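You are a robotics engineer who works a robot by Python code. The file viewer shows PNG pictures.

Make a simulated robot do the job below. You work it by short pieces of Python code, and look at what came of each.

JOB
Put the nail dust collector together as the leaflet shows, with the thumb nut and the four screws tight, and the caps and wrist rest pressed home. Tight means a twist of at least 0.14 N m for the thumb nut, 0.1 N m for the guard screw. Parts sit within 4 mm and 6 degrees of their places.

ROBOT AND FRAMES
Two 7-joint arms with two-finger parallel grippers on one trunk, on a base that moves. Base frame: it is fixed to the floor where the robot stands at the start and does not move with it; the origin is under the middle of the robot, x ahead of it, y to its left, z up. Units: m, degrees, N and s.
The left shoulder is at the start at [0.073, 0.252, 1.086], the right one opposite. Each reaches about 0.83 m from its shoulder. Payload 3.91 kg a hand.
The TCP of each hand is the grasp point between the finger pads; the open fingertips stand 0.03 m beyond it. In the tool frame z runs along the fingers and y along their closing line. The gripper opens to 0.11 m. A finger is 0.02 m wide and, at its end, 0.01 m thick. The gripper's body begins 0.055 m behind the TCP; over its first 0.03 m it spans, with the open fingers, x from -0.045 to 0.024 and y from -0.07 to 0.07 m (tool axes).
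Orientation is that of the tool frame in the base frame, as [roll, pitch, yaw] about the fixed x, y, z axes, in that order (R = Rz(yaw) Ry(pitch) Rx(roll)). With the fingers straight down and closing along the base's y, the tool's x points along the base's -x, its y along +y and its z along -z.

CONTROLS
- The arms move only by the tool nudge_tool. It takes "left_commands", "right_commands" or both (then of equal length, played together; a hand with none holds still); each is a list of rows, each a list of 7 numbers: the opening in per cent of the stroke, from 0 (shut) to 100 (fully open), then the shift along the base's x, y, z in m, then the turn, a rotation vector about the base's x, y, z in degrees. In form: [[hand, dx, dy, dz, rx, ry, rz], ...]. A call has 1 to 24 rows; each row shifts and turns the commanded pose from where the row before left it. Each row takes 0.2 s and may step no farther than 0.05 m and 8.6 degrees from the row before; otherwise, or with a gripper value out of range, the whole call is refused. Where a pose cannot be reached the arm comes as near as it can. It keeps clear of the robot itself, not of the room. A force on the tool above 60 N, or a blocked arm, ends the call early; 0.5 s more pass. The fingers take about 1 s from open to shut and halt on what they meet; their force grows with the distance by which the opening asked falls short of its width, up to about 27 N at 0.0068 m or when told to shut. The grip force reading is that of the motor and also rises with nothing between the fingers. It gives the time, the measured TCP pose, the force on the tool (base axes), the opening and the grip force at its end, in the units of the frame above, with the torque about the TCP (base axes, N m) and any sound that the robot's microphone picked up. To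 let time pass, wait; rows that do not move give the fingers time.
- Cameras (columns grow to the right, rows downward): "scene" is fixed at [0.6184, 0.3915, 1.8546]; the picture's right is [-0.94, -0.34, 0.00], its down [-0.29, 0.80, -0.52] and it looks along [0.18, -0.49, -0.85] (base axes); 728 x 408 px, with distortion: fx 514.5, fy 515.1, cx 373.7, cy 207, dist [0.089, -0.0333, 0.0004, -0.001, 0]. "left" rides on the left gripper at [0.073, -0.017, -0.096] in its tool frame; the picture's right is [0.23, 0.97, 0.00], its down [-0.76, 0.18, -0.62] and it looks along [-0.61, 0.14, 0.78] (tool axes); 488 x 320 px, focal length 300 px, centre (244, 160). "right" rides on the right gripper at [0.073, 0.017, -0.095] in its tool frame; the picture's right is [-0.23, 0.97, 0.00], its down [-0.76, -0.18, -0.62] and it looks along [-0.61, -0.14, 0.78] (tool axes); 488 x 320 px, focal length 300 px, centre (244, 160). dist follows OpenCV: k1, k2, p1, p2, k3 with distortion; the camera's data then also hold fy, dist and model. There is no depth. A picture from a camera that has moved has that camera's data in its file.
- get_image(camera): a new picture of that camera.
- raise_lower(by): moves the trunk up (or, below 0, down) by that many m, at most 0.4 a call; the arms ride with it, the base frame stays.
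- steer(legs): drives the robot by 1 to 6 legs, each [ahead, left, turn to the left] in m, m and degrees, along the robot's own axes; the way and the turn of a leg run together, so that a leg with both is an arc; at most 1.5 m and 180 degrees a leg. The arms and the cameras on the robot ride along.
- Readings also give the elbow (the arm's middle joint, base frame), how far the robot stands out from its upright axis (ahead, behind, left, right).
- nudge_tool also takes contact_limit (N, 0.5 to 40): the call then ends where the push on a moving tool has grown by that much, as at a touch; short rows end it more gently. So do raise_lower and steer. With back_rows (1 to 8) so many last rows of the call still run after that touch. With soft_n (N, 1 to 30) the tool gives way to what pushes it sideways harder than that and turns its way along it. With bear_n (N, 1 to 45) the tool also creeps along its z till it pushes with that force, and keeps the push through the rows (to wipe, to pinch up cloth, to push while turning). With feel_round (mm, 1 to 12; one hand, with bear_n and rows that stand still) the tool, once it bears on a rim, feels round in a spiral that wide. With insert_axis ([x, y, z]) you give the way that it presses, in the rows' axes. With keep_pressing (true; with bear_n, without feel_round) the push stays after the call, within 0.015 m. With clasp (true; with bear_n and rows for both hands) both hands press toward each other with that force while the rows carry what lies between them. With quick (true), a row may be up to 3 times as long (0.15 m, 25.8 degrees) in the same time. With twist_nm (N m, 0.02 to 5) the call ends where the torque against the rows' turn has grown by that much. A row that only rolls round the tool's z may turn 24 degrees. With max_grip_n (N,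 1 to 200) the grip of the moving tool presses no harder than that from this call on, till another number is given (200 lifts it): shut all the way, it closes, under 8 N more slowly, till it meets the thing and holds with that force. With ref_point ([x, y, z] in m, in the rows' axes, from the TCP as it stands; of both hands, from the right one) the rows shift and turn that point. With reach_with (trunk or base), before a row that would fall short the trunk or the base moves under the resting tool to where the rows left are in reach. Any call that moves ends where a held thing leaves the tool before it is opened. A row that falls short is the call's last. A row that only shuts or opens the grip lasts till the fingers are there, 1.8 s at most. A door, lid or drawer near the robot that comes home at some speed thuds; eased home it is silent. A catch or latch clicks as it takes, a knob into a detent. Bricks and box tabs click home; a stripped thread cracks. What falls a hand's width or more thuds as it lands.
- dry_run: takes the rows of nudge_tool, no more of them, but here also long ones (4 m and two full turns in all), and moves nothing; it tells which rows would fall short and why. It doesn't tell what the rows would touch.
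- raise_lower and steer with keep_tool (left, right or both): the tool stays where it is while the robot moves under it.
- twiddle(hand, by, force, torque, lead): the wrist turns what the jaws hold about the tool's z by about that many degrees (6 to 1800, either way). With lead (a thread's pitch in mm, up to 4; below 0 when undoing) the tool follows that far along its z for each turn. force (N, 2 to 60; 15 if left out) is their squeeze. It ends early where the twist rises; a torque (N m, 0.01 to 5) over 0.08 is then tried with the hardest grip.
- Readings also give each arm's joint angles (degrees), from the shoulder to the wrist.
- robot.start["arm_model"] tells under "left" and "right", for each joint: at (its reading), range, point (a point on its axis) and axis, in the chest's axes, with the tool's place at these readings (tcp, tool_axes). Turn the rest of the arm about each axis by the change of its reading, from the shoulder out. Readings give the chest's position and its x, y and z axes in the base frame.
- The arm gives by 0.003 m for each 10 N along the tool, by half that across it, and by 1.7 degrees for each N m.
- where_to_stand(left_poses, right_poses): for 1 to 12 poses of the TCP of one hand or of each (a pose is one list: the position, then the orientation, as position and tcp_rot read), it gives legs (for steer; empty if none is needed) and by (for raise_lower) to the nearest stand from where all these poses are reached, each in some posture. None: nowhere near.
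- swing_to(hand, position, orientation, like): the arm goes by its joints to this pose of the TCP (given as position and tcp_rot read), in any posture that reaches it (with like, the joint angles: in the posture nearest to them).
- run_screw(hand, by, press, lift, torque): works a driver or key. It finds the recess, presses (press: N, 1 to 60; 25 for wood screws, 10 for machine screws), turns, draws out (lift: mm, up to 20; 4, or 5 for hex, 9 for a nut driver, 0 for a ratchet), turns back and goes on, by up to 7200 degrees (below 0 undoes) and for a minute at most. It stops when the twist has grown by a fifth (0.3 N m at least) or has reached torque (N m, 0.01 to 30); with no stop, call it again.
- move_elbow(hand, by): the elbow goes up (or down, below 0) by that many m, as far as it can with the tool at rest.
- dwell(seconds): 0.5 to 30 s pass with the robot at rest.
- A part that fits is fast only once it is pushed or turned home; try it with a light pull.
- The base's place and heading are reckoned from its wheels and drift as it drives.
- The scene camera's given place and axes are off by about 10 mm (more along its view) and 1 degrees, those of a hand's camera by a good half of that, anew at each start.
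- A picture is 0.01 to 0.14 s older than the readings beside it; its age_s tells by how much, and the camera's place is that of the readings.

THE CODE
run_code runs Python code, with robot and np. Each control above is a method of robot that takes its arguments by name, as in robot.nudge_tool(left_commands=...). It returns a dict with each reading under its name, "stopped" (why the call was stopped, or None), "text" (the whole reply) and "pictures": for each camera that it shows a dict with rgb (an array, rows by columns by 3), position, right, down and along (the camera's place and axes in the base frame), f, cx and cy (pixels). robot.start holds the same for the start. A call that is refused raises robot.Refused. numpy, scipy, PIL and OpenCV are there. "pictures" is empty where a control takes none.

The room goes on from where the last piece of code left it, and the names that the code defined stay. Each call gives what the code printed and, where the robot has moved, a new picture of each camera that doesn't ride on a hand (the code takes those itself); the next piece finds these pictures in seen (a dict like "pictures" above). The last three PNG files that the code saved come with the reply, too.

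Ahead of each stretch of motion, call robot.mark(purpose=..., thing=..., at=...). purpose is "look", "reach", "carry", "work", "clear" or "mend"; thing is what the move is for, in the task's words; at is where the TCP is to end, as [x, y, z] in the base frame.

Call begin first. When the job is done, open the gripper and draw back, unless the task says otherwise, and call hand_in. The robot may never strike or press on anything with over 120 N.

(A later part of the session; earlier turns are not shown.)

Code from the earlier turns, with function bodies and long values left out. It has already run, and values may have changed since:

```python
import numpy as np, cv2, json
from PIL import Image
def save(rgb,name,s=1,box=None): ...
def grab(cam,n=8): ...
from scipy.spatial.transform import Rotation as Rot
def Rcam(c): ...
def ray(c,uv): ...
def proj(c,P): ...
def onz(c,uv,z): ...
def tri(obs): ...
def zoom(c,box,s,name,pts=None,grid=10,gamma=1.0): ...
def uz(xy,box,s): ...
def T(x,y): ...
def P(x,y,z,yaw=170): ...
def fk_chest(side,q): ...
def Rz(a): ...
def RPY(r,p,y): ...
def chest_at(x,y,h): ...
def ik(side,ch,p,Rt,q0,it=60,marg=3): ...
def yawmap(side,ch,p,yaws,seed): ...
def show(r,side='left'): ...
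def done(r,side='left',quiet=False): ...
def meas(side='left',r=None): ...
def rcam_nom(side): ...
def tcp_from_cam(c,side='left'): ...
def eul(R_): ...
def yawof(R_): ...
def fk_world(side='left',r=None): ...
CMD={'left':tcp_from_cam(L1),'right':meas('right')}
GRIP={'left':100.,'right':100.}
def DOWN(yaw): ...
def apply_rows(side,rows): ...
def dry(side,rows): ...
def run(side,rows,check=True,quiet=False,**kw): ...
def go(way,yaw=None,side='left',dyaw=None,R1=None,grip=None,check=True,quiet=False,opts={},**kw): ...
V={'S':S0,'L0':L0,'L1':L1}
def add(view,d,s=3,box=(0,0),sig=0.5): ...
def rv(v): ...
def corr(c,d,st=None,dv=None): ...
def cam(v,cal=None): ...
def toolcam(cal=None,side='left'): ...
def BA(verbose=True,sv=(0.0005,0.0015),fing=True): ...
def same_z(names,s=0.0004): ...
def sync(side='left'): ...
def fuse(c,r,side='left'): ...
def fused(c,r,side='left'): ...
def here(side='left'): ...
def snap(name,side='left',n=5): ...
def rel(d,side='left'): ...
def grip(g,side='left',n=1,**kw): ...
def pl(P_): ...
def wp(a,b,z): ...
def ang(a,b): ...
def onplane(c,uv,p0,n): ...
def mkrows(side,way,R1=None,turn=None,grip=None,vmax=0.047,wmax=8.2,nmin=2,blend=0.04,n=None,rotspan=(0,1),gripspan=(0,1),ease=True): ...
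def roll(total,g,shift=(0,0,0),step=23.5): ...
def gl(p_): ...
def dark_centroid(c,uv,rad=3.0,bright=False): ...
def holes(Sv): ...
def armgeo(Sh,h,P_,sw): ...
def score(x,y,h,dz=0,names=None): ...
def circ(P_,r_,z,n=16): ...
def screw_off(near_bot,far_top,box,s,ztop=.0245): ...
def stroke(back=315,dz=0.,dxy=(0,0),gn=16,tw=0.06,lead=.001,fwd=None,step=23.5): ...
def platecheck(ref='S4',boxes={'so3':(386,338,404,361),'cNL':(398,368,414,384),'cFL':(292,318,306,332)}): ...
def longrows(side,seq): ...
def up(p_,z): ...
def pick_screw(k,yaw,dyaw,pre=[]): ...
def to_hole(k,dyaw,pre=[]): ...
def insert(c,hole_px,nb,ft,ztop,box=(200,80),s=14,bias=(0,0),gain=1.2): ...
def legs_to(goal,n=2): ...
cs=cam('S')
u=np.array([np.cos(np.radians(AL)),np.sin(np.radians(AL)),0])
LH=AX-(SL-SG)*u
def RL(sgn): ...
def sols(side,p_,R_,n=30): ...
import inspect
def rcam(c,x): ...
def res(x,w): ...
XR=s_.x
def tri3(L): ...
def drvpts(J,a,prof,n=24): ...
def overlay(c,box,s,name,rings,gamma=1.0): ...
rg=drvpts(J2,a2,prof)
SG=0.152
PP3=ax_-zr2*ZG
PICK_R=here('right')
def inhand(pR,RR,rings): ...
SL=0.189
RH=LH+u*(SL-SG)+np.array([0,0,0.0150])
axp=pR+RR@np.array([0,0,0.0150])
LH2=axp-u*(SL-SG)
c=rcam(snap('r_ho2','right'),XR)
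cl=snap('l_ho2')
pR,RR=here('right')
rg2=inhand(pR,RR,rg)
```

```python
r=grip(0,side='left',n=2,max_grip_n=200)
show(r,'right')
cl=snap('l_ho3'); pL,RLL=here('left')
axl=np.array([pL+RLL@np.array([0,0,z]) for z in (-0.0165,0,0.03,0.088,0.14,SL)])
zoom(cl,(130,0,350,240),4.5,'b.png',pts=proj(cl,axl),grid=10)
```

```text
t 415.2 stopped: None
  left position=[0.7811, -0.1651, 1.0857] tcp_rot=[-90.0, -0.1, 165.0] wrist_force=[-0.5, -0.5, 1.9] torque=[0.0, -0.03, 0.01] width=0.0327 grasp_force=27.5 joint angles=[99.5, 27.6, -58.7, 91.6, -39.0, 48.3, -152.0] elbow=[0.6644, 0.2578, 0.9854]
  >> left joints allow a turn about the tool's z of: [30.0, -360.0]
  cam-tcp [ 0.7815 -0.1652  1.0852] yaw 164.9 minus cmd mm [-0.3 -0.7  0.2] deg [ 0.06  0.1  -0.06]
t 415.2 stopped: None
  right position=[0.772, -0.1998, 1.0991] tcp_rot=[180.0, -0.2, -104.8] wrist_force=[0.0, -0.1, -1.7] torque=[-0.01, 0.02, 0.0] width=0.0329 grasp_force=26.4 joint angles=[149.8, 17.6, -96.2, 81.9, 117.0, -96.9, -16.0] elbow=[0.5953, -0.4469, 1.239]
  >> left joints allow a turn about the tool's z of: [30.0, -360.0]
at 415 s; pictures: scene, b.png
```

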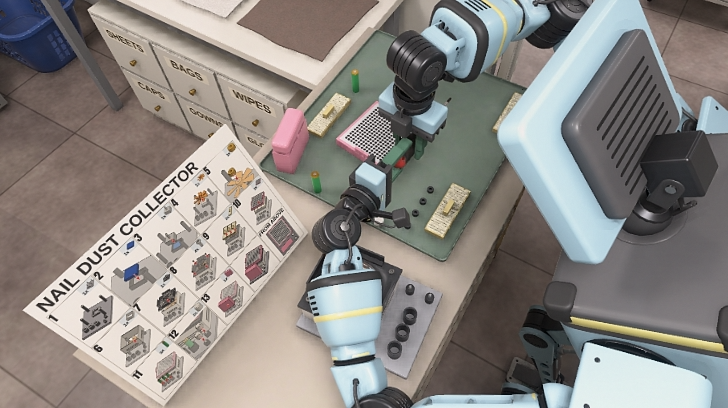

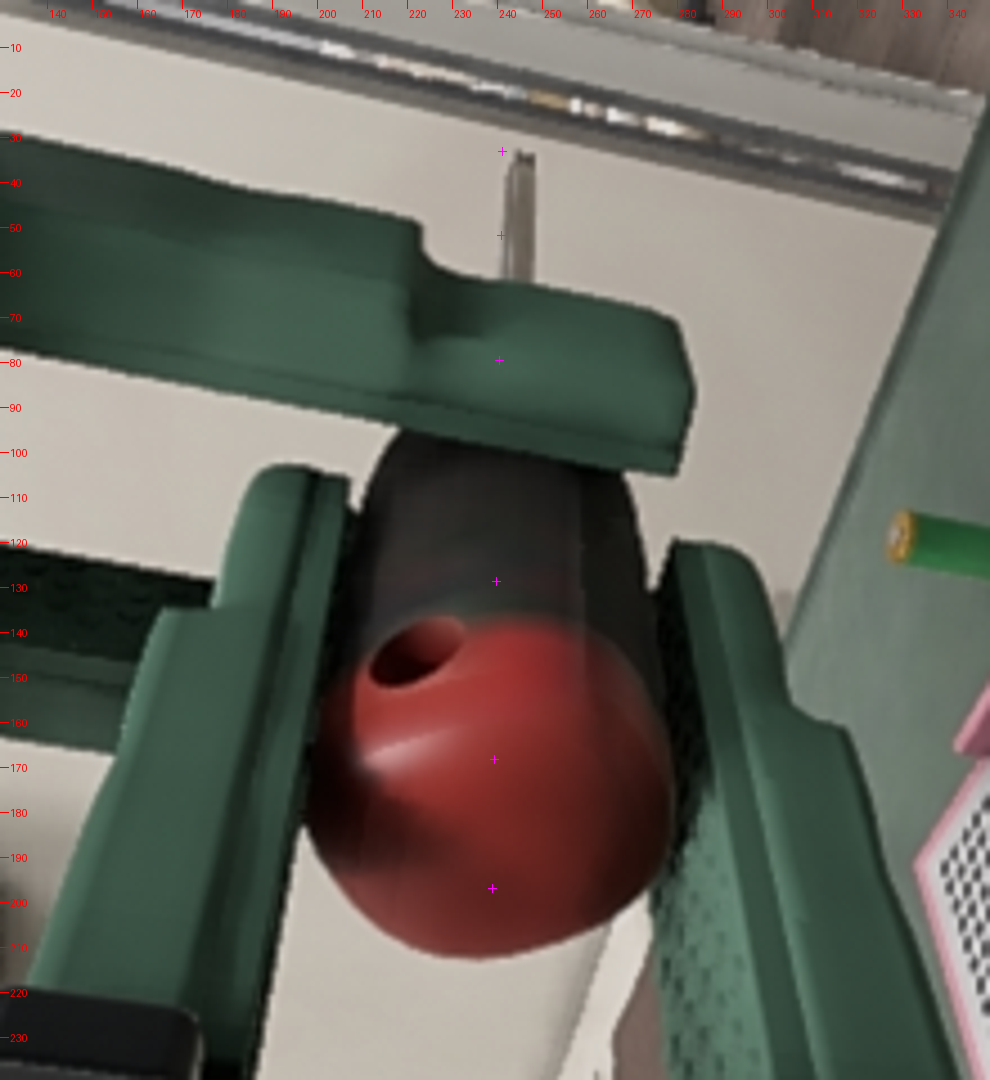

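```python
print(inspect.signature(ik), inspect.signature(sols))
SCR={'FR':(0.8516,-0.0148),'FL':(0.862,0.100),'NL':(0.748,0.1105),'NR':(0.7372,-0.0045)}
rows=mkrows('left',[np.array([0.84,-0.04,1.17]),np.array([0.8516,-0.0148,1.165])],R1=DOWN(165),rotspan=(0.1,0.95))
print(len(rows),dry('left',rows))
print(robot.where_to_stand(left_poses=[[x,y,z]+[180,0,165] for x,y in SCR.values() for z in (1.13,1.17)])['text'])
HO_R=(pR.copy(),RR.copy()); HO_RC=CMD['right']; HO_LC=CMD['left']
RW=CMD['right'][0]+np.array([-0.015,-0.06,0.055])
print(dry('right',mkrows('right',[CMD['right'][0]+np.array([0,0,0.05]),RW],grip=50)))
```

```text
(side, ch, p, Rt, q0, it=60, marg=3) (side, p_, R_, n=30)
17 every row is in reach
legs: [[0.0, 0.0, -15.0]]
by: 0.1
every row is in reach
at 415 s; pictures: scene
```

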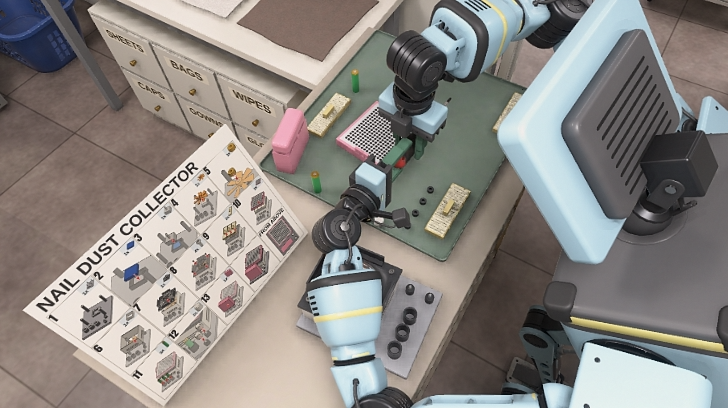

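```python
print([ (j['range']) for j in robot.start['arm_model']['left']['joints']] if 'joints' in robot.start['arm_model']['left'] else robot.start['arm_model']['left'])
def longrows(side,poses):
    p,R_=CMD[side]; out=[]
    for p1,R1 in poses:
        out.append([GRIP[side]]+[float(x) for x in np.array(p1)-p]+[float(x) for x in np.degrees(Rot.from_matrix(R1@R_.T).as_rotvec())]); p,R_=np.array(p1),R1
    return out
for k,(x,y) in SCR.items():
    print(k,robot.dry_run(left_commands=longrows('left',[((0.84,-0.04,1.17),DOWN(165)),((x,y,1.165),DOWN(165)),((x,y,1.13),DOWN(165))]))['text'])
```

```text
{'at': [143.81, 22.76, -73.42, 87.14, -67.9, 115.16, -107.43], 'range': [[-66.0, 170.0], [-23.0, 147.0], [-147.0, 147.0], [2.0, 144.0], [-164.0, 164.0], [-115.0, 115.0], [-172.0, 172.0]], 'point': [[0.02, 0.182, 0.0], [0.02, 0.252, 0.0], [0.0744, 0.2906, 0.0743], [0.2008, 0.3542, 0.2617], [0.2187, 0.2823, 0.3329], [0.222, 0.1019, 0.4383], [0.2501, 0.1019, 0.391]], 'axis': [[0.0, -1.0, 0.0], [-0.8071, 0.0, 0.5904], [-0.5444, -0.3869, -0.7443], [0.8387, -0.2632, -0.4767], [-0.0158, 0.8634, -0.5043], [0.8199, 0.2999, 0.4877], [-0.5113, 0.0002, 0.8594]], 'slides': [False, False, False, False, False, False, False], 'tcp': [0.3192, 0.1019, 0.275], 'tool_axes': [[-0.8594, -0.0004, -0.5113], [-0.0002, 1.0, -0.0004], [0.5113, -0.0002, -0.8594]]}
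FR every row is in reach
FL every row is in reach
NL every row is in reach
NR every row is in reach
at 415 s; pictures: scene
```

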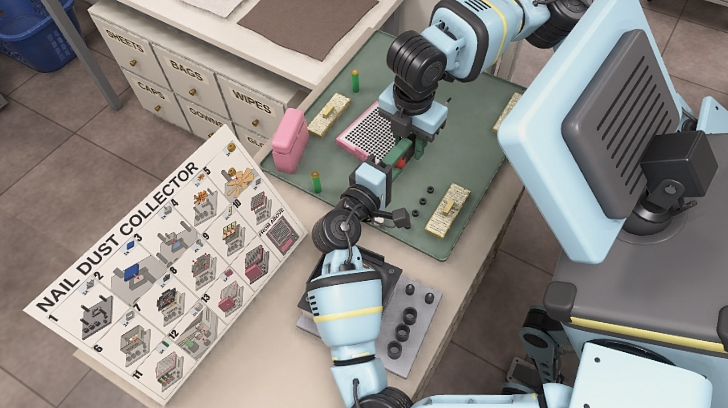

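```python
for k,(x,y) in SCR.items():
    s_=sols('left',np.array([x,y,1.14]),DOWN(165),n=25)
    s_=[o for o in s_ if o[0][5]>0]
    print(k,[(np.round(o[0]).tolist(),np.round(o[1],2).tolist(),round(o[2],1)) for o in s_[:2]])
robot.mark(purpose='clear',thing='screwdriver',at=[float(x) for x in RW])
rows=[[50.,0,0,0,0,0,0]]; GRIP['right']=50.
rows+=mkrows('right',[CMD['right'][0]+np.array([0,0,0.05]),RW],vmax=0.025,blend=0.02)
r=run('right',rows); show(r,'left')
cl=snap('l_ho4'); pL,RLL=here('left')
axl=np.array([pL+RLL@np.array([0,0,z]) for z in (-0.0165,0,0.03,0.088,0.14,SL)])
zoom(cl,(160,0,320,220),5,'b.png',pts=proj(cl,axl),grid=10)
V['S4']=grab('scene',6); c2=dict(cs); c2['rgb']=V['S4']['rgb']
zoom(c2,(370,80,470,190),9,'a.png',pts=proj(cs,axl),grid=10)
```

```text
code7:35: RuntimeWarning: divide by zero encountered in scalar divide
  dq=np.degrees(dq); dq*=min(1,20/np.abs(dq).max()); q=np.clip(q+dq,lo,hi)
FR [([158.0, 16.0, -112.0, 64.0, -54.0, 97.0, -147.0], [0.63, 0.19, 1.27], np.float64(11.8)), ([166.0, 12.0, -129.0, 64.0, -39.0, 90.0, -154.0], [0.61, 0.17, 1.31], np.float64(4.0))]
FL [([162.0, 29.0, -120.0, 69.0, -55.0, 97.0, -157.0], [0.61, 0.27, 1.27], np.float64(7.7)), ([147.0, 32.0, -91.0, 69.0, -73.0, 110.0, -150.0], [0.64, 0.28, 1.22], np.float64(4.8))]
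NL [([161.0, 46.0, -101.0, 99.0, -59.0, 103.0, -136.0], [0.57, 0.35, 1.24], np.float64(8.6)), ([154.0, 46.0, -91.0, 99.0, -63.0, 108.0, -133.0], [0.59, 0.35, 1.22], np.float64(6.6))]
NR [([167.0, 28.0, -109.0, 95.0, -50.0, 93.0, -129.0], [0.59, 0.27, 1.3], np.float64(3.3))]
t 417.7 stopped: None
  right position=[0.7582, -0.26, 1.1562] tcp_rot=[179.9, -0.2, -105.2] wrist_force=[0.3, 0.0, 0.0] torque=[0.04, -0.01, -0.01] width=0.0548 grasp_force=0.0 joint angles=[154.2, 25.1, -93.7, 82.5, 119.1, -104.2, -19.8] elbow=[0.5679, -0.4874, 1.256]
  >> right joints allow a turn about the tool's z of: [200.0, -150.0]
  cam-tcp [ 0.7576 -0.2608  1.1553] yaw 254.7 minus cmd mm [ 0.  -0.4  1.3] deg [-0.16  0.15 -0.25]
t 417.7 stopped: None
  left position=[0.7812, -0.1651, 1.085] tcp_rot=[-90.3, -0.1, 165.0] wrist_force=[-0.4, 0.3, 0.1] torque=[0.09, -0.01, 0.03] width=0.0327 grasp_force=27.1 joint angles=[100.2, 28.0, -59.9, 91.6, -37.8, 47.9, -152.7] elbow=[0.6607, 0.2575, 0.9923]
  >> right joints allow a turn about the tool's z of: [200.0, -150.0]
at 418 s; pictures: scene, b.png, a.png
```

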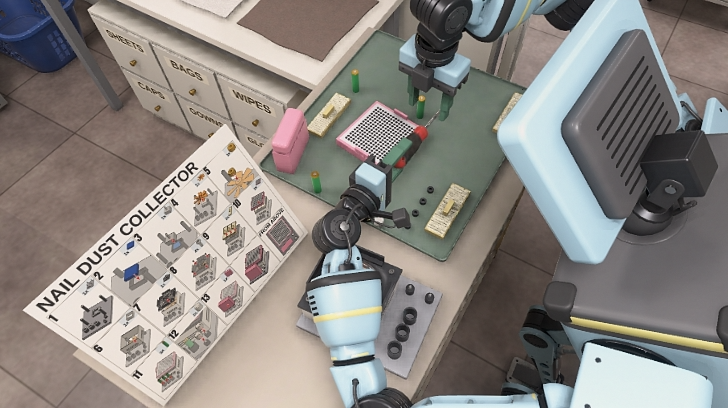

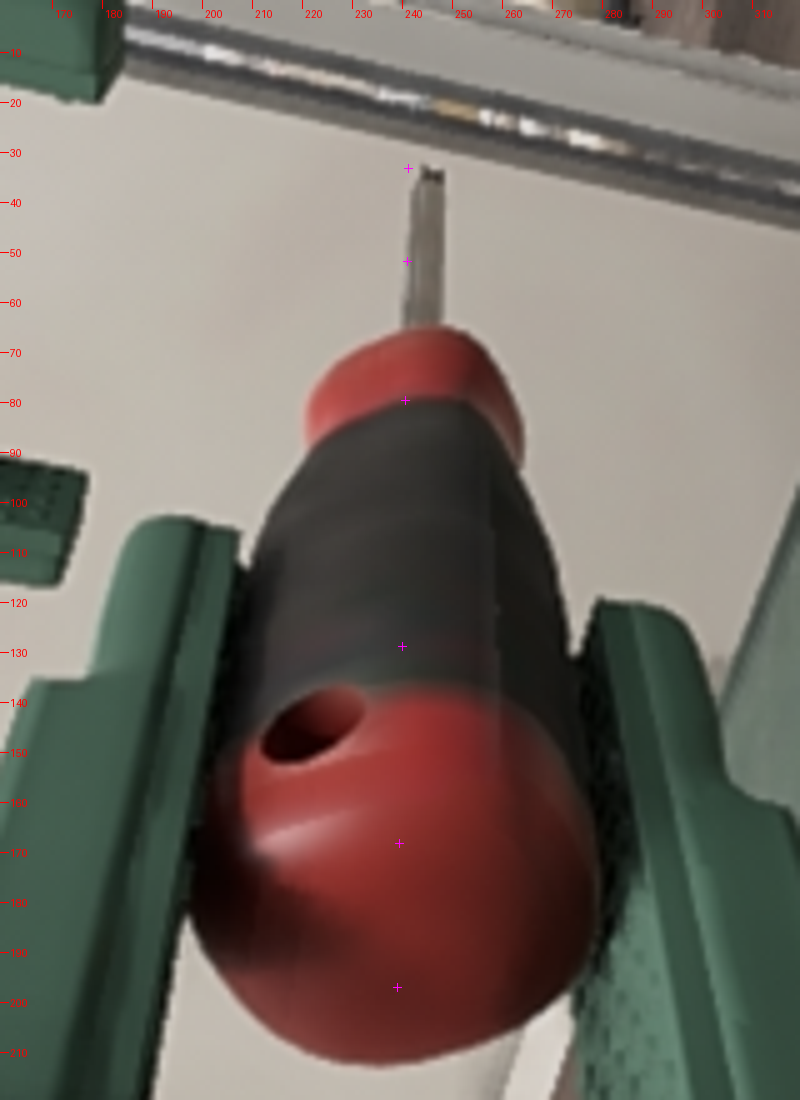

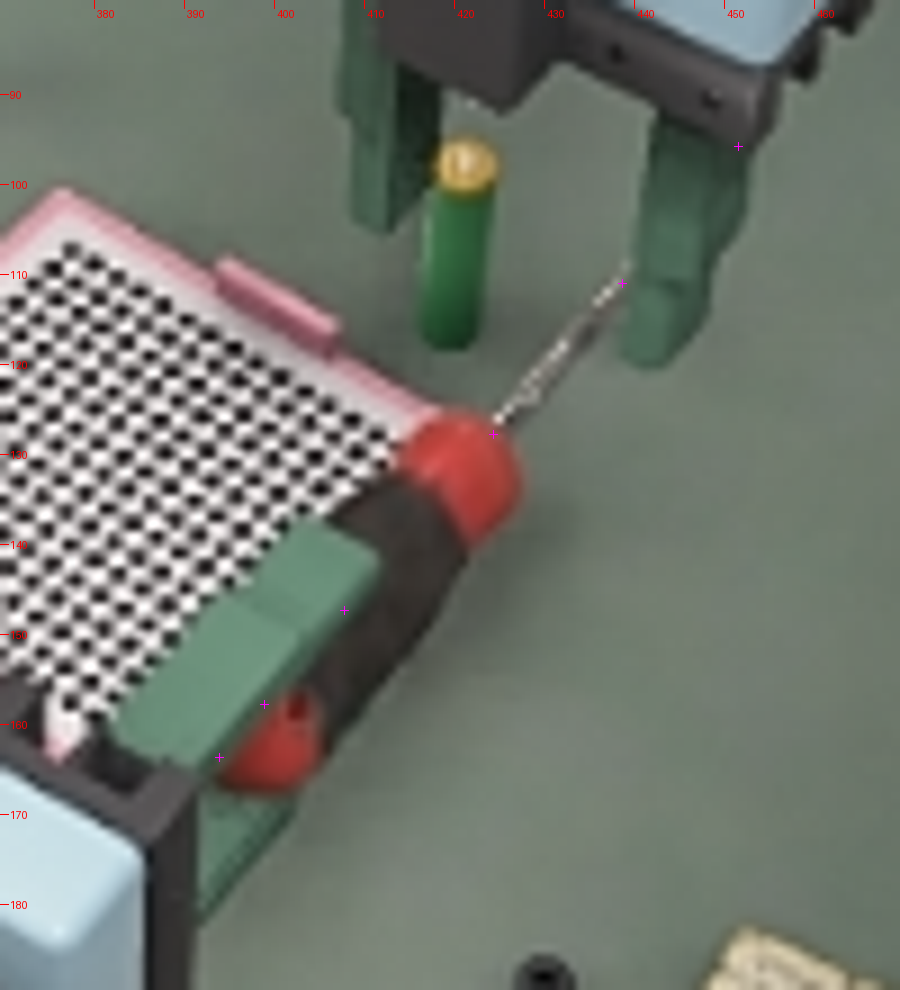

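```python
tc=toolcam()
def tip_from_px(px,L):
    d=ray(tc,px); o=np.array(tc['position']); return o+d*(L-o[2])/d[2]
TIP=tip_from_px((245.6,33.0),0.189); print(TIP)
Rw=DOWN(265)
tgt=np.array([*SCR['FR'],0.946+0.018])-Rw@TIP; print(tgt)
rows=mkrows('left',[np.array([0.825,-0.07,1.175]),tgt+np.array([0,0,0.018]),tgt],R1=Rw,rotspan=(0.08,0.88),wmax=7.5)
# tip track
p,R_=CMD['left']; tr=[]
for w in rows:
    p=p+np.array(w[1:4]); R_=Rot.from_rotvec(np.radians(w[4:])).as_matrix()@R_; tr.append(p+R_@TIP)
print(np.round(tr,3)); print(dry('left',rows))
```

```text
[0.001  0.0039 0.189 ]
[ 0.8556 -0.0142  1.153 ]
[[ 0.733 -0.345  1.082]
 [ 0.734 -0.341  1.086]
 [ 0.739 -0.335  1.092]
 [ 0.755 -0.331  1.085]
 [ 0.771 -0.324  1.078]
 [ 0.787 -0.315  1.07 ]
 [ 0.801 -0.304  1.061]
 [ 0.813 -0.292  1.053]
 [ 0.825 -0.277  1.044]
 [ 0.835 -0.26   1.036]
 [ 0.843 -0.242  1.028]
 [ 0.849 -0.222  1.021]
 [ 0.854 -0.2    1.014]
 [ 0.857 -0.177  1.008]
 [ 0.859 -0.153  1.002]
 [ 0.86  -0.128  0.997]
 [ 0.858 -0.103  0.992]
 [ 0.856 -0.078  0.988]
 [ 0.851 -0.053  0.984]
 [ 0.846 -0.028  0.982]
 [ 0.849 -0.019  0.978]
 [ 0.852 -0.015  0.972]
 [ 0.852 -0.015  0.967]
 [ 0.852 -0.015  0.965]
 [ 0.852 -0.015  0.964]]
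every row is in reach
at 418 s; pictures: scene
```

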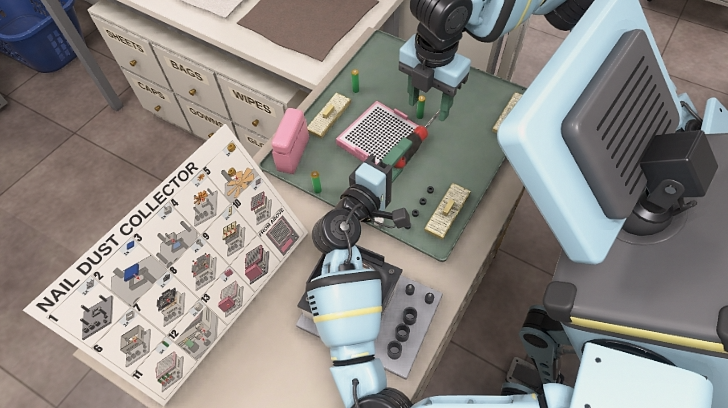

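```python
robot.mark(purpose='carry',thing='screwdriver to the guard screws',at=[float(x) for x in tgt])
rows=mkrows('left',[np.array([0.825,-0.07,1.175]),tgt+np.array([0,0,0.018]),tgt],R1=Rw,rotspan=(0.08,0.88),wmax=8.2); print(len(rows))
r=run('left',rows)
def tiplook(name,k,zh):
    cl=snap(name); pL,RLL=here('left'); t=pL+RLL@TIP
    h=np.array([*SCR[k],zh]); q=proj(cl,np.array([t,h,[h[0],h[1],t[2]]])); print('tip',t,'px',q.round(1).tolist())
    zoom(cl,(205,0,285,70),13,'a.png',pts=q,grid=5)
    V['Sx']=grab('scene',6); c2=dict(cs); c2['rgb']=V['Sx']['rgb']; q2=proj(cs,np.array([t,h])); x0,y0=q2[1].astype(int)
    zoom(c2,(x0-30,y0-35,x0+30,y0+20),16,'b.png',pts=q2,grid=5)
    return cl,c2,t
cl,c2,t=tiplook('t_FR','FR',0.946)
```

```text
23
t 422.6 stopped: None
  left position=[0.8551, -0.0132, 1.1532] tcp_rot=[-179.9, 0.0, -94.8] wrist_force=[0.2, 1.0, -0.1] torque=[-0.02, 0.01, -0.02] width=0.0327 grasp_force=27.4 joint angles=[153.8, 16.7, -102.3, 61.2, -61.2, 103.1, -45.2] elbow=[0.644, 0.1927, 1.2573]
  >> left joints allow a turn about the tool's z of: [130.0, -230.0]
  cam-tcp [ 0.8551 -0.0135  1.1527] yaw 265.2 minus cmd mm [-0.5  0.7 -0.3] deg [-0.08 -0.11  0.24]
tip [ 0.8515 -0.0144  0.9637] px [[245.6, 33.0], [245.5, 27.1], [245.6, 32.6]]
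at 423 s; pictures: scene, a.png, b.png
```

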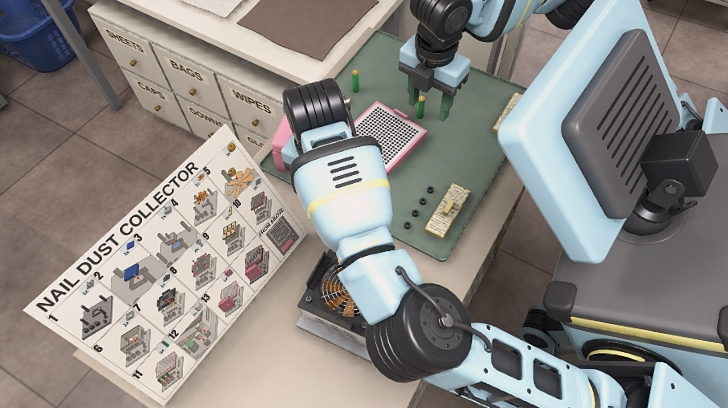

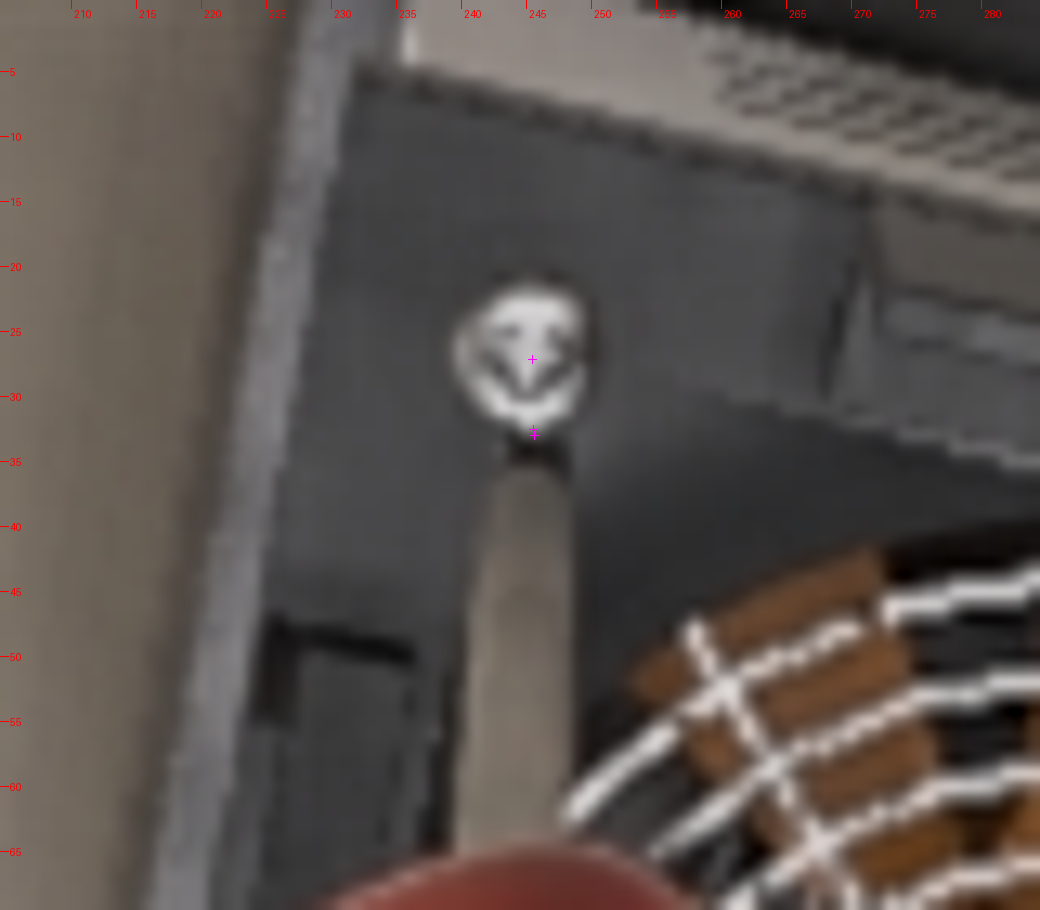

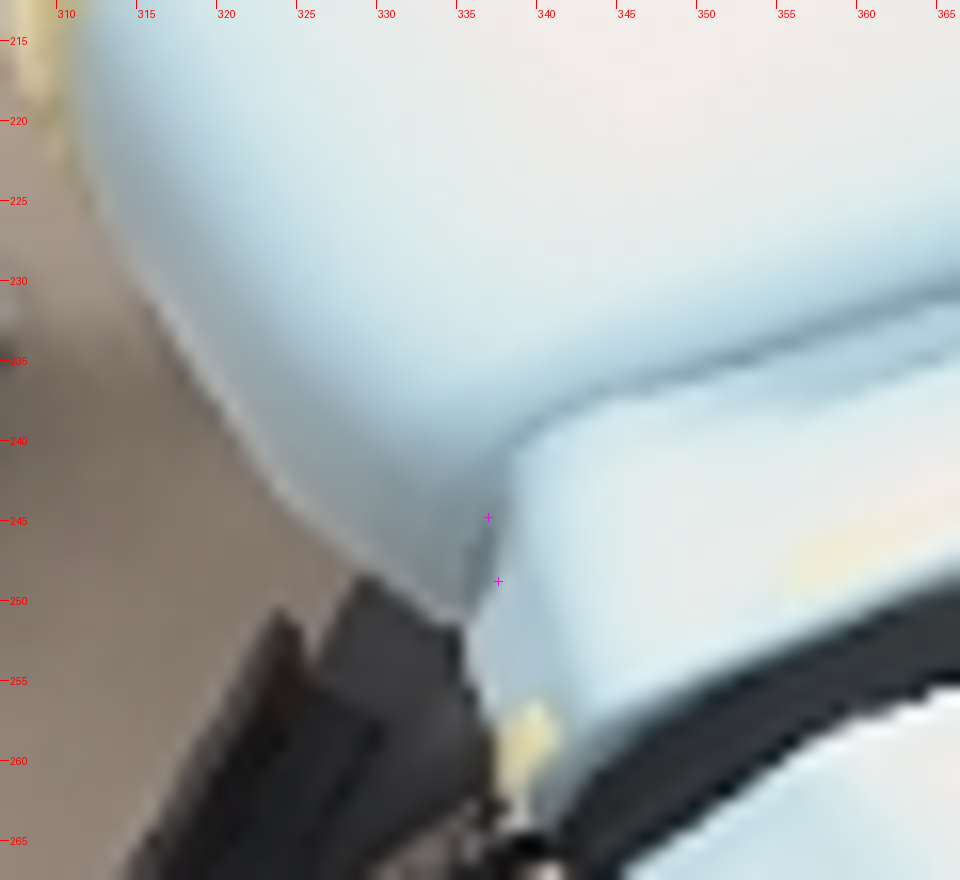

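```python
TIP=np.array([0.0,0.004,0.189])
hs=onz(cl,(244.9,27.0),0.946); print(hs)
pL,RLL=here('left'); d=hs+np.array([0,0,0.006])-(pL+RLL@TIP); print(d)
robot.mark(purpose='work',thing='guard screw (far right)',at=[float(x) for x in pL+d])
r=go([CMD['left'][0]+d],vmax=0.006)
pL,RLL=here('left'); print('tip',pL+RLL@TIP, 'err',(pL+RLL@TIP-hs)*1000)
err=(pL+RLL@TIP-hs)
if np.linalg.norm(err[:2])<0.0016:
    r=robot.run_screw(hand='left',by=360,press=10,lift=4,torque=0.2); done(r,'left'); print(r['text']); CMD['left']=here('left')
cl=snap('t_FR2'); zoom(cl,(185,0,305,100),9,'a.png',grid=5)
```

```text
[ 0.8521 -0.0148  0.946 ]
[ 0.0006 -0.0014 -0.0117]
t 423.7 stopped: None
  left position=[0.8546, -0.0146, 1.141] tcp_rot=[-179.9, 0.0, -94.8] wrist_force=[-0.1, -0.4, -0.3] torque=[-0.03, -0.01, 0.03] width=0.0327 grasp_force=27.1 joint angles=[153.0, 17.2, -102.4, 62.9, -61.6, 101.8, -44.4] elbow=[0.6454, 0.2, 1.2506]
  >> left joints allow a turn about the tool's z of: [130.0, -230.0]
  cam-tcp [ 0.8554 -0.0151  1.1408] yaw 265.3 minus cmd mm [-0.8  0.4 -0.5] deg [-0.05 -0.13  0.26]
tip [ 0.8518 -0.015   0.9518] err [-0.3138 -0.1522  5.8119]
t 446.3 stopped: the twist has grown
  left position=[0.8511, -0.0139, 1.1314] tcp_rot=[-179.2, -0.5, -47.5] wrist_force=[-0.8, -0.3, -0.1] torque=[-0.08, 0.07, 0.02] width=0.0326 grasp_force=27.0 joint angles=[154.1, 18.6, -104.8, 66.8, -60.5, 99.0, 4.2] elbow=[0.6454, 0.205, 1.2559]
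  >> turned: 4.0 | stopped: the twist has grown
time_s: 446.3
left_position: [0.8511, -0.0139, 1.1314]
left_tcp_rot: [-179.2, -0.5, -47.5]
left_wrist_force: [-0.8, -0.3, -0.1]
left_torque: [-0.08, 0.07, 0.02]
left_width: 0.0326
left_grasp_force: 27.0
left_joint angles: [154.1, 18.6, -104.8, 66.8, -60.5, 99.0, 4.2]
left_elbow: [0.6454, 0.205, 1.2559]
right_position: [0.7573, -0.2595, 1.1545]
right_tcp_rot: [179.9, -0.2, -105.2]
right_wrist_force: [-0.4, -0.4, 0.1]
right_torque: [-0.03, 0.03, 0.01]
right_width: 0.0548
right_grasp_force: 0.0
right_joint angles: [154.7, 25.0, -94.4, 82.4, 119.6, -103.9, -20.0]
right_elbow: [0.5672, -0.4885, 1.2575]
trunk travel left (down, up): [-0.349, 0.166]
robot x, y, heading: [0.2719, -0.0944, -5.1]
stands out: [0.667, 0.307, 0.407, 0.435]
chest position: [0.3206, -0.0963, 1.095]
chest axes: [[0.8553, -0.0769, -0.5123], [0.0895, 0.996, -0.0001], [0.5103, -0.0457, 0.8588]]
turned: 4.0
stopped: the twist has grown
at 446 s; pictures: scene, a.png
```

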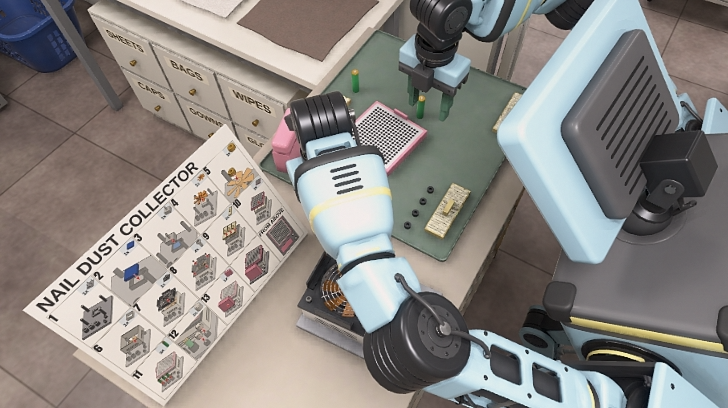

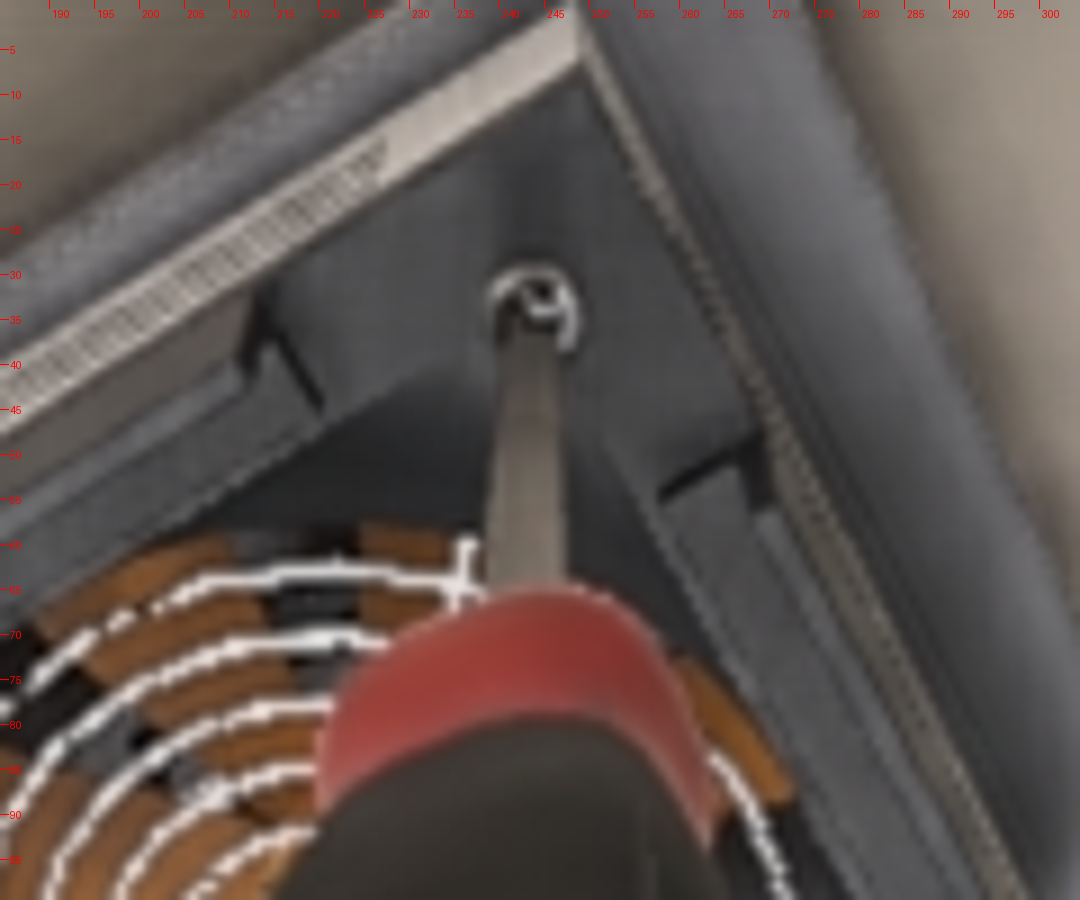

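```python
TIP=np.array([0.0,0.002,0.1885])
def to_screw(k,zh,yaw=None,gap=0.007):
    p,R_=CMD['left']; R1=DOWN(yawof(R_) if yaw is None else yaw)
    tg=np.array([*SCR[k],zh+gap])-R1@TIP; zt=0.972+TIP[2]
    robot.mark(purpose='carry',thing='screwdriver to guard screw '+k,at=[float(x) for x in tg])
    return go([up(p,zt),up(tg,zt),tg],R1=R1,rotspan=(0.15,0.85),vmax=0.03,blend=0.012)
print(up(np.array([1.,2,3]),0.5))
r=to_screw('NL',0.950)
def tiplook(name,k,zh):
    cl=snap(name); pL,RLL=here('left'); t=pL+RLL@TIP
    h=np.array([*SCR[k],zh]); q=proj(cl,np.array([t,h])); print('tip',t,'px',q.round(1).tolist())
    zoom(cl,(205,0,285,70),13,'a.png',pts=q,grid=5); return cl
cl=tiplook('t_NL','NL',0.950)
```

```text
[np.float64(1.0), np.float64(2.0), 0.5]
t 448.6 stopped: None
  left position=[0.7493, 0.112, 1.1453] tcp_rot=[-179.9, -0.2, -47.5] wrist_force=[0.0, 0.1, -1.0] torque=[-0.03, -0.01, 0.0] width=0.0326 grasp_force=26.8 joint angles=[162.0, 45.5, -101.7, 98.6, -59.0, 103.6, 11.5] elbow=[0.5739, 0.3502, 1.2474]
  >> left joints allow a turn about the tool's z of: [190.0, -160.0]
  cam-tcp [0.7491 0.1114 1.1451] yaw 312.5 minus cmd mm [-0.3 -0.4 -0.4] deg [ 0.03 -0.16 -0.05]
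tip [0.7482 0.1102 0.9566] px [[243.3, 33.8], [243.2, 32.1]]
at 449 s; pictures: scene, a.png
```

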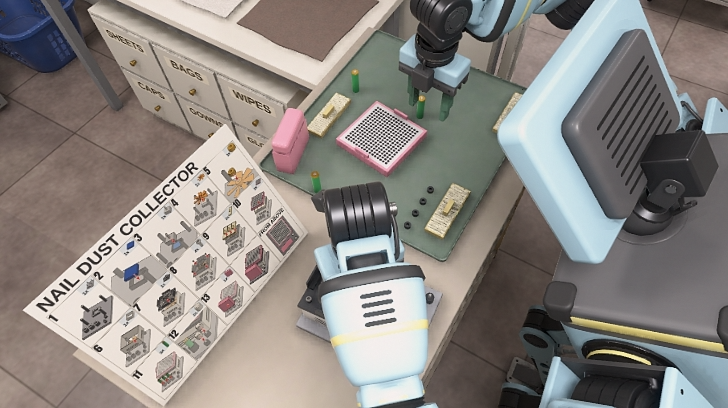

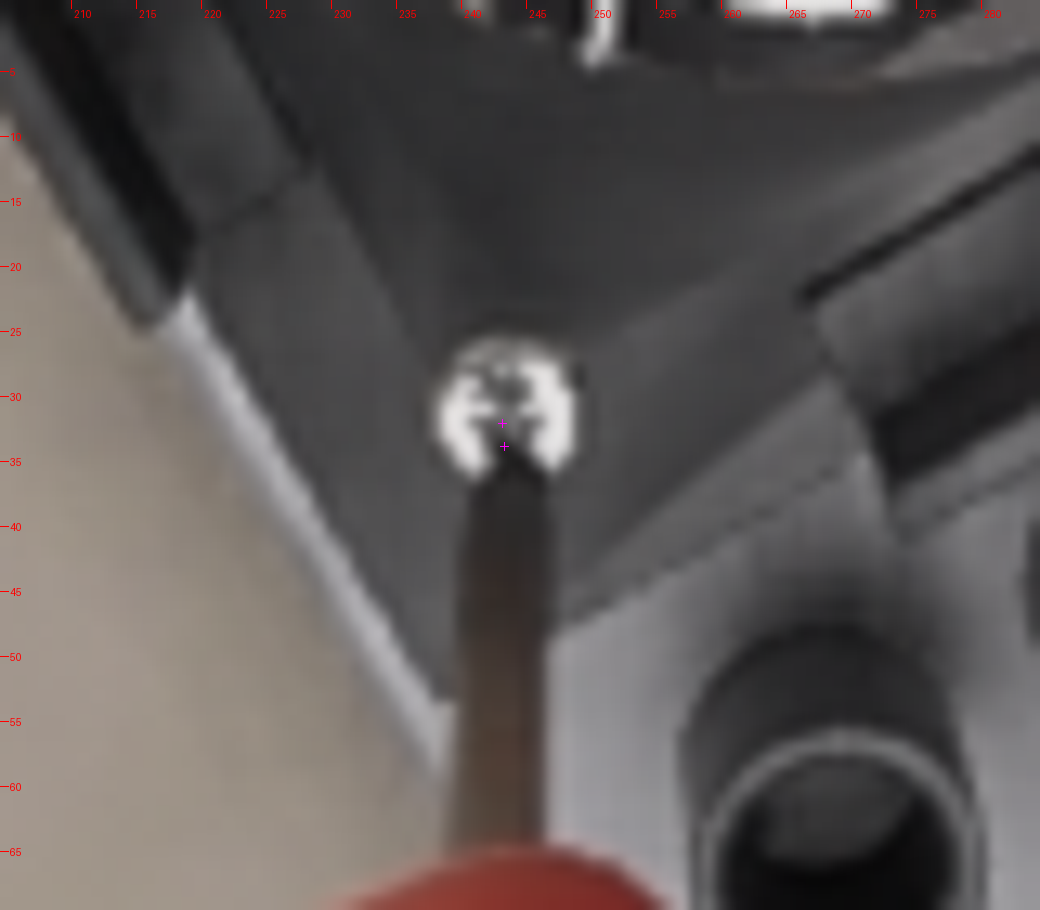

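```python
def runscrew(k,by=2500,torque=0.2):
    robot.mark(purpose='work',thing='guard screw '+k,at=[float(x) for x in CMD['left'][0]+np.array([0,0,-0.013])])
    r=robot.run_screw(hand='left',by=by,press=10,lift=4,torque=torque); done(r,'left'); CMD['left']=here('left')
    print(r['text'].split('chest axes')[1].split('\n',1)[1]); p,R_=CMD['left']; print('tip',p+R_@TIP)
    cl=snap('t_'+k+'2'); zoom(cl,(185,0,305,100),9,'a.png',grid=5); return r
r=runscrew('NL')
```

```text
t 505.0 stopped: None
  left position=[0.7476, 0.1107, 1.1389] tcp_rot=[-179.7, 0.2, 169.6] wrist_force=[0.5, -0.4, -1.3] torque=[0.0, -0.01, 0.02] width=0.0325 grasp_force=26.5 joint angles=[141.4, 45.4, -74.2, 99.5, -68.5, 116.3, -123.9] elbow=[0.6166, 0.3476, 1.1835]
  >> turned: 938.0
turned: 938.0
tip [0.7485 0.1116 0.9505]
at 505 s; pictures: scene, a.png
```

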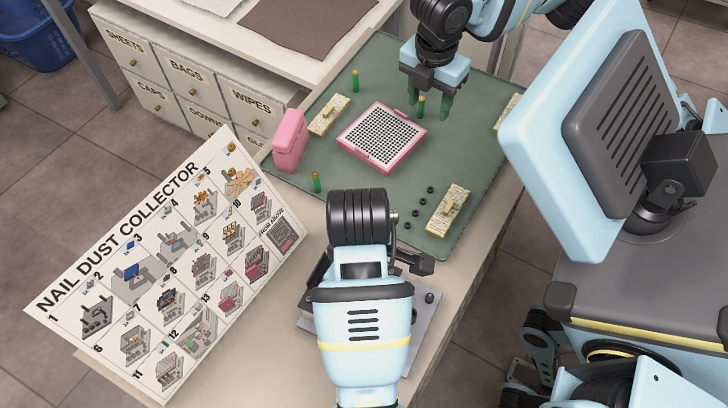

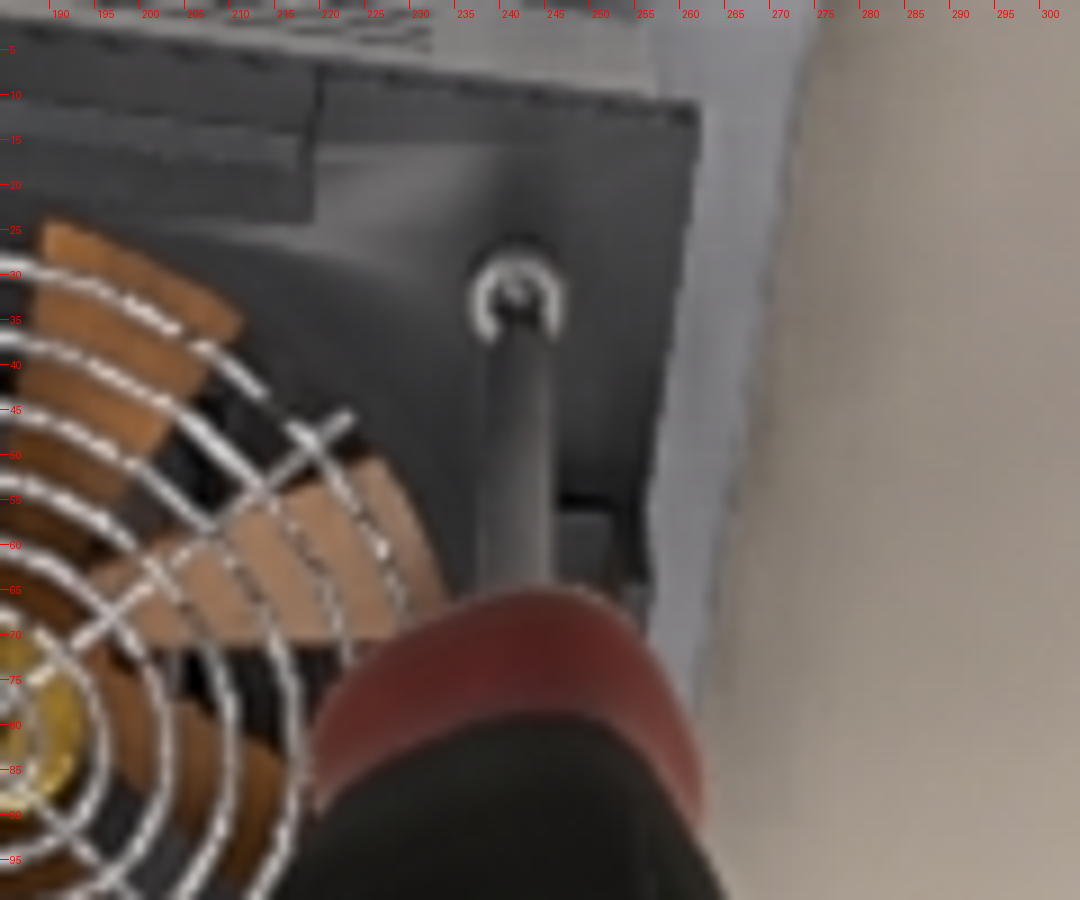

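```python
r=runscrew('NL',by=1800)
```

```text
t 555.7 stopped: the twist has grown
  left position=[0.7479, 0.1113, 1.1373] tcp_rot=[179.8, -0.4, -48.1] wrist_force=[-0.6, 0.5, -0.5] torque=[0.0, 0.03, 0.03] width=0.0325 grasp_force=26.8 joint angles=[149.3, 46.7, -85.4, 99.9, -65.1, 110.3, 15.6] elbow=[0.5998, 0.3535, 1.2076]
  >> turned: 473.0 | stopped: the twist has grown
turned: 473.0
stopped: the twist has grown
tip [0.747  0.1086 0.9488]
at 556 s; pictures: scene, a.png
```

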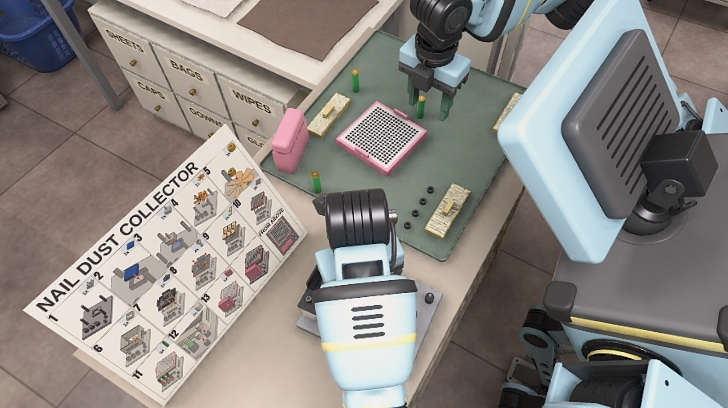

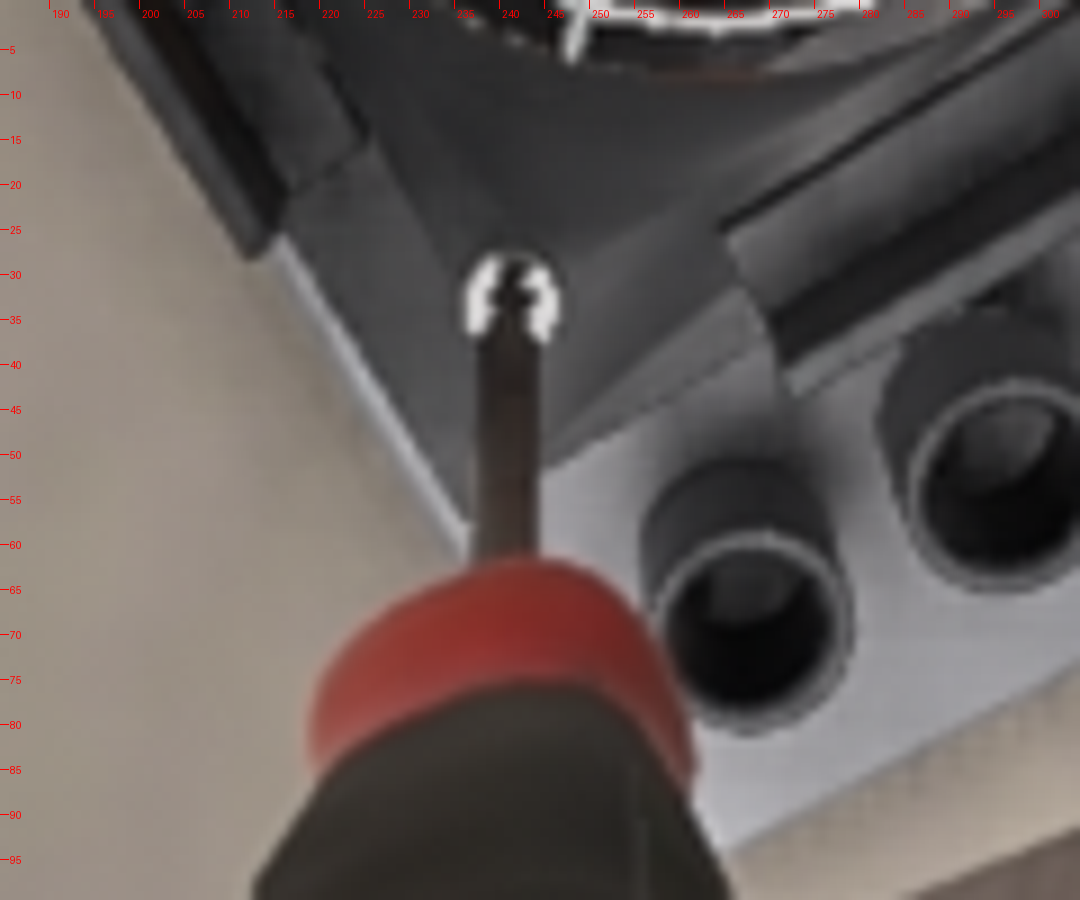

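```python
ims=[]
for nm in ('t_NL','t_NL2'):
    zoom(cam(V[nm]),(180,10,300,225),4.4,'x.png',grid=10,gamma=0.75); ims.append(Image.open('x.png').copy())
W_=Image.new('RGB',(ims[0].width*2,ims[0].height)); W_.paste(ims[0],(0,0)); W_.paste(ims[1],(ims[0].width,0)); W_.save('a.png')
zoom(cam(V['t_NL2']),(225,18,260,50),28,'b.png',grid=5,gamma=0.7)
cl=cam(V['t_NL2']); print(proj(cl,np.array([[*SCR['NL'],z] for z in (0.946,0.950)])))
```

```text
[[240.9736  33.3201]
 [240.9714  34.6031]]
at 556 s; pictures: x.png, a.png, b.png
```

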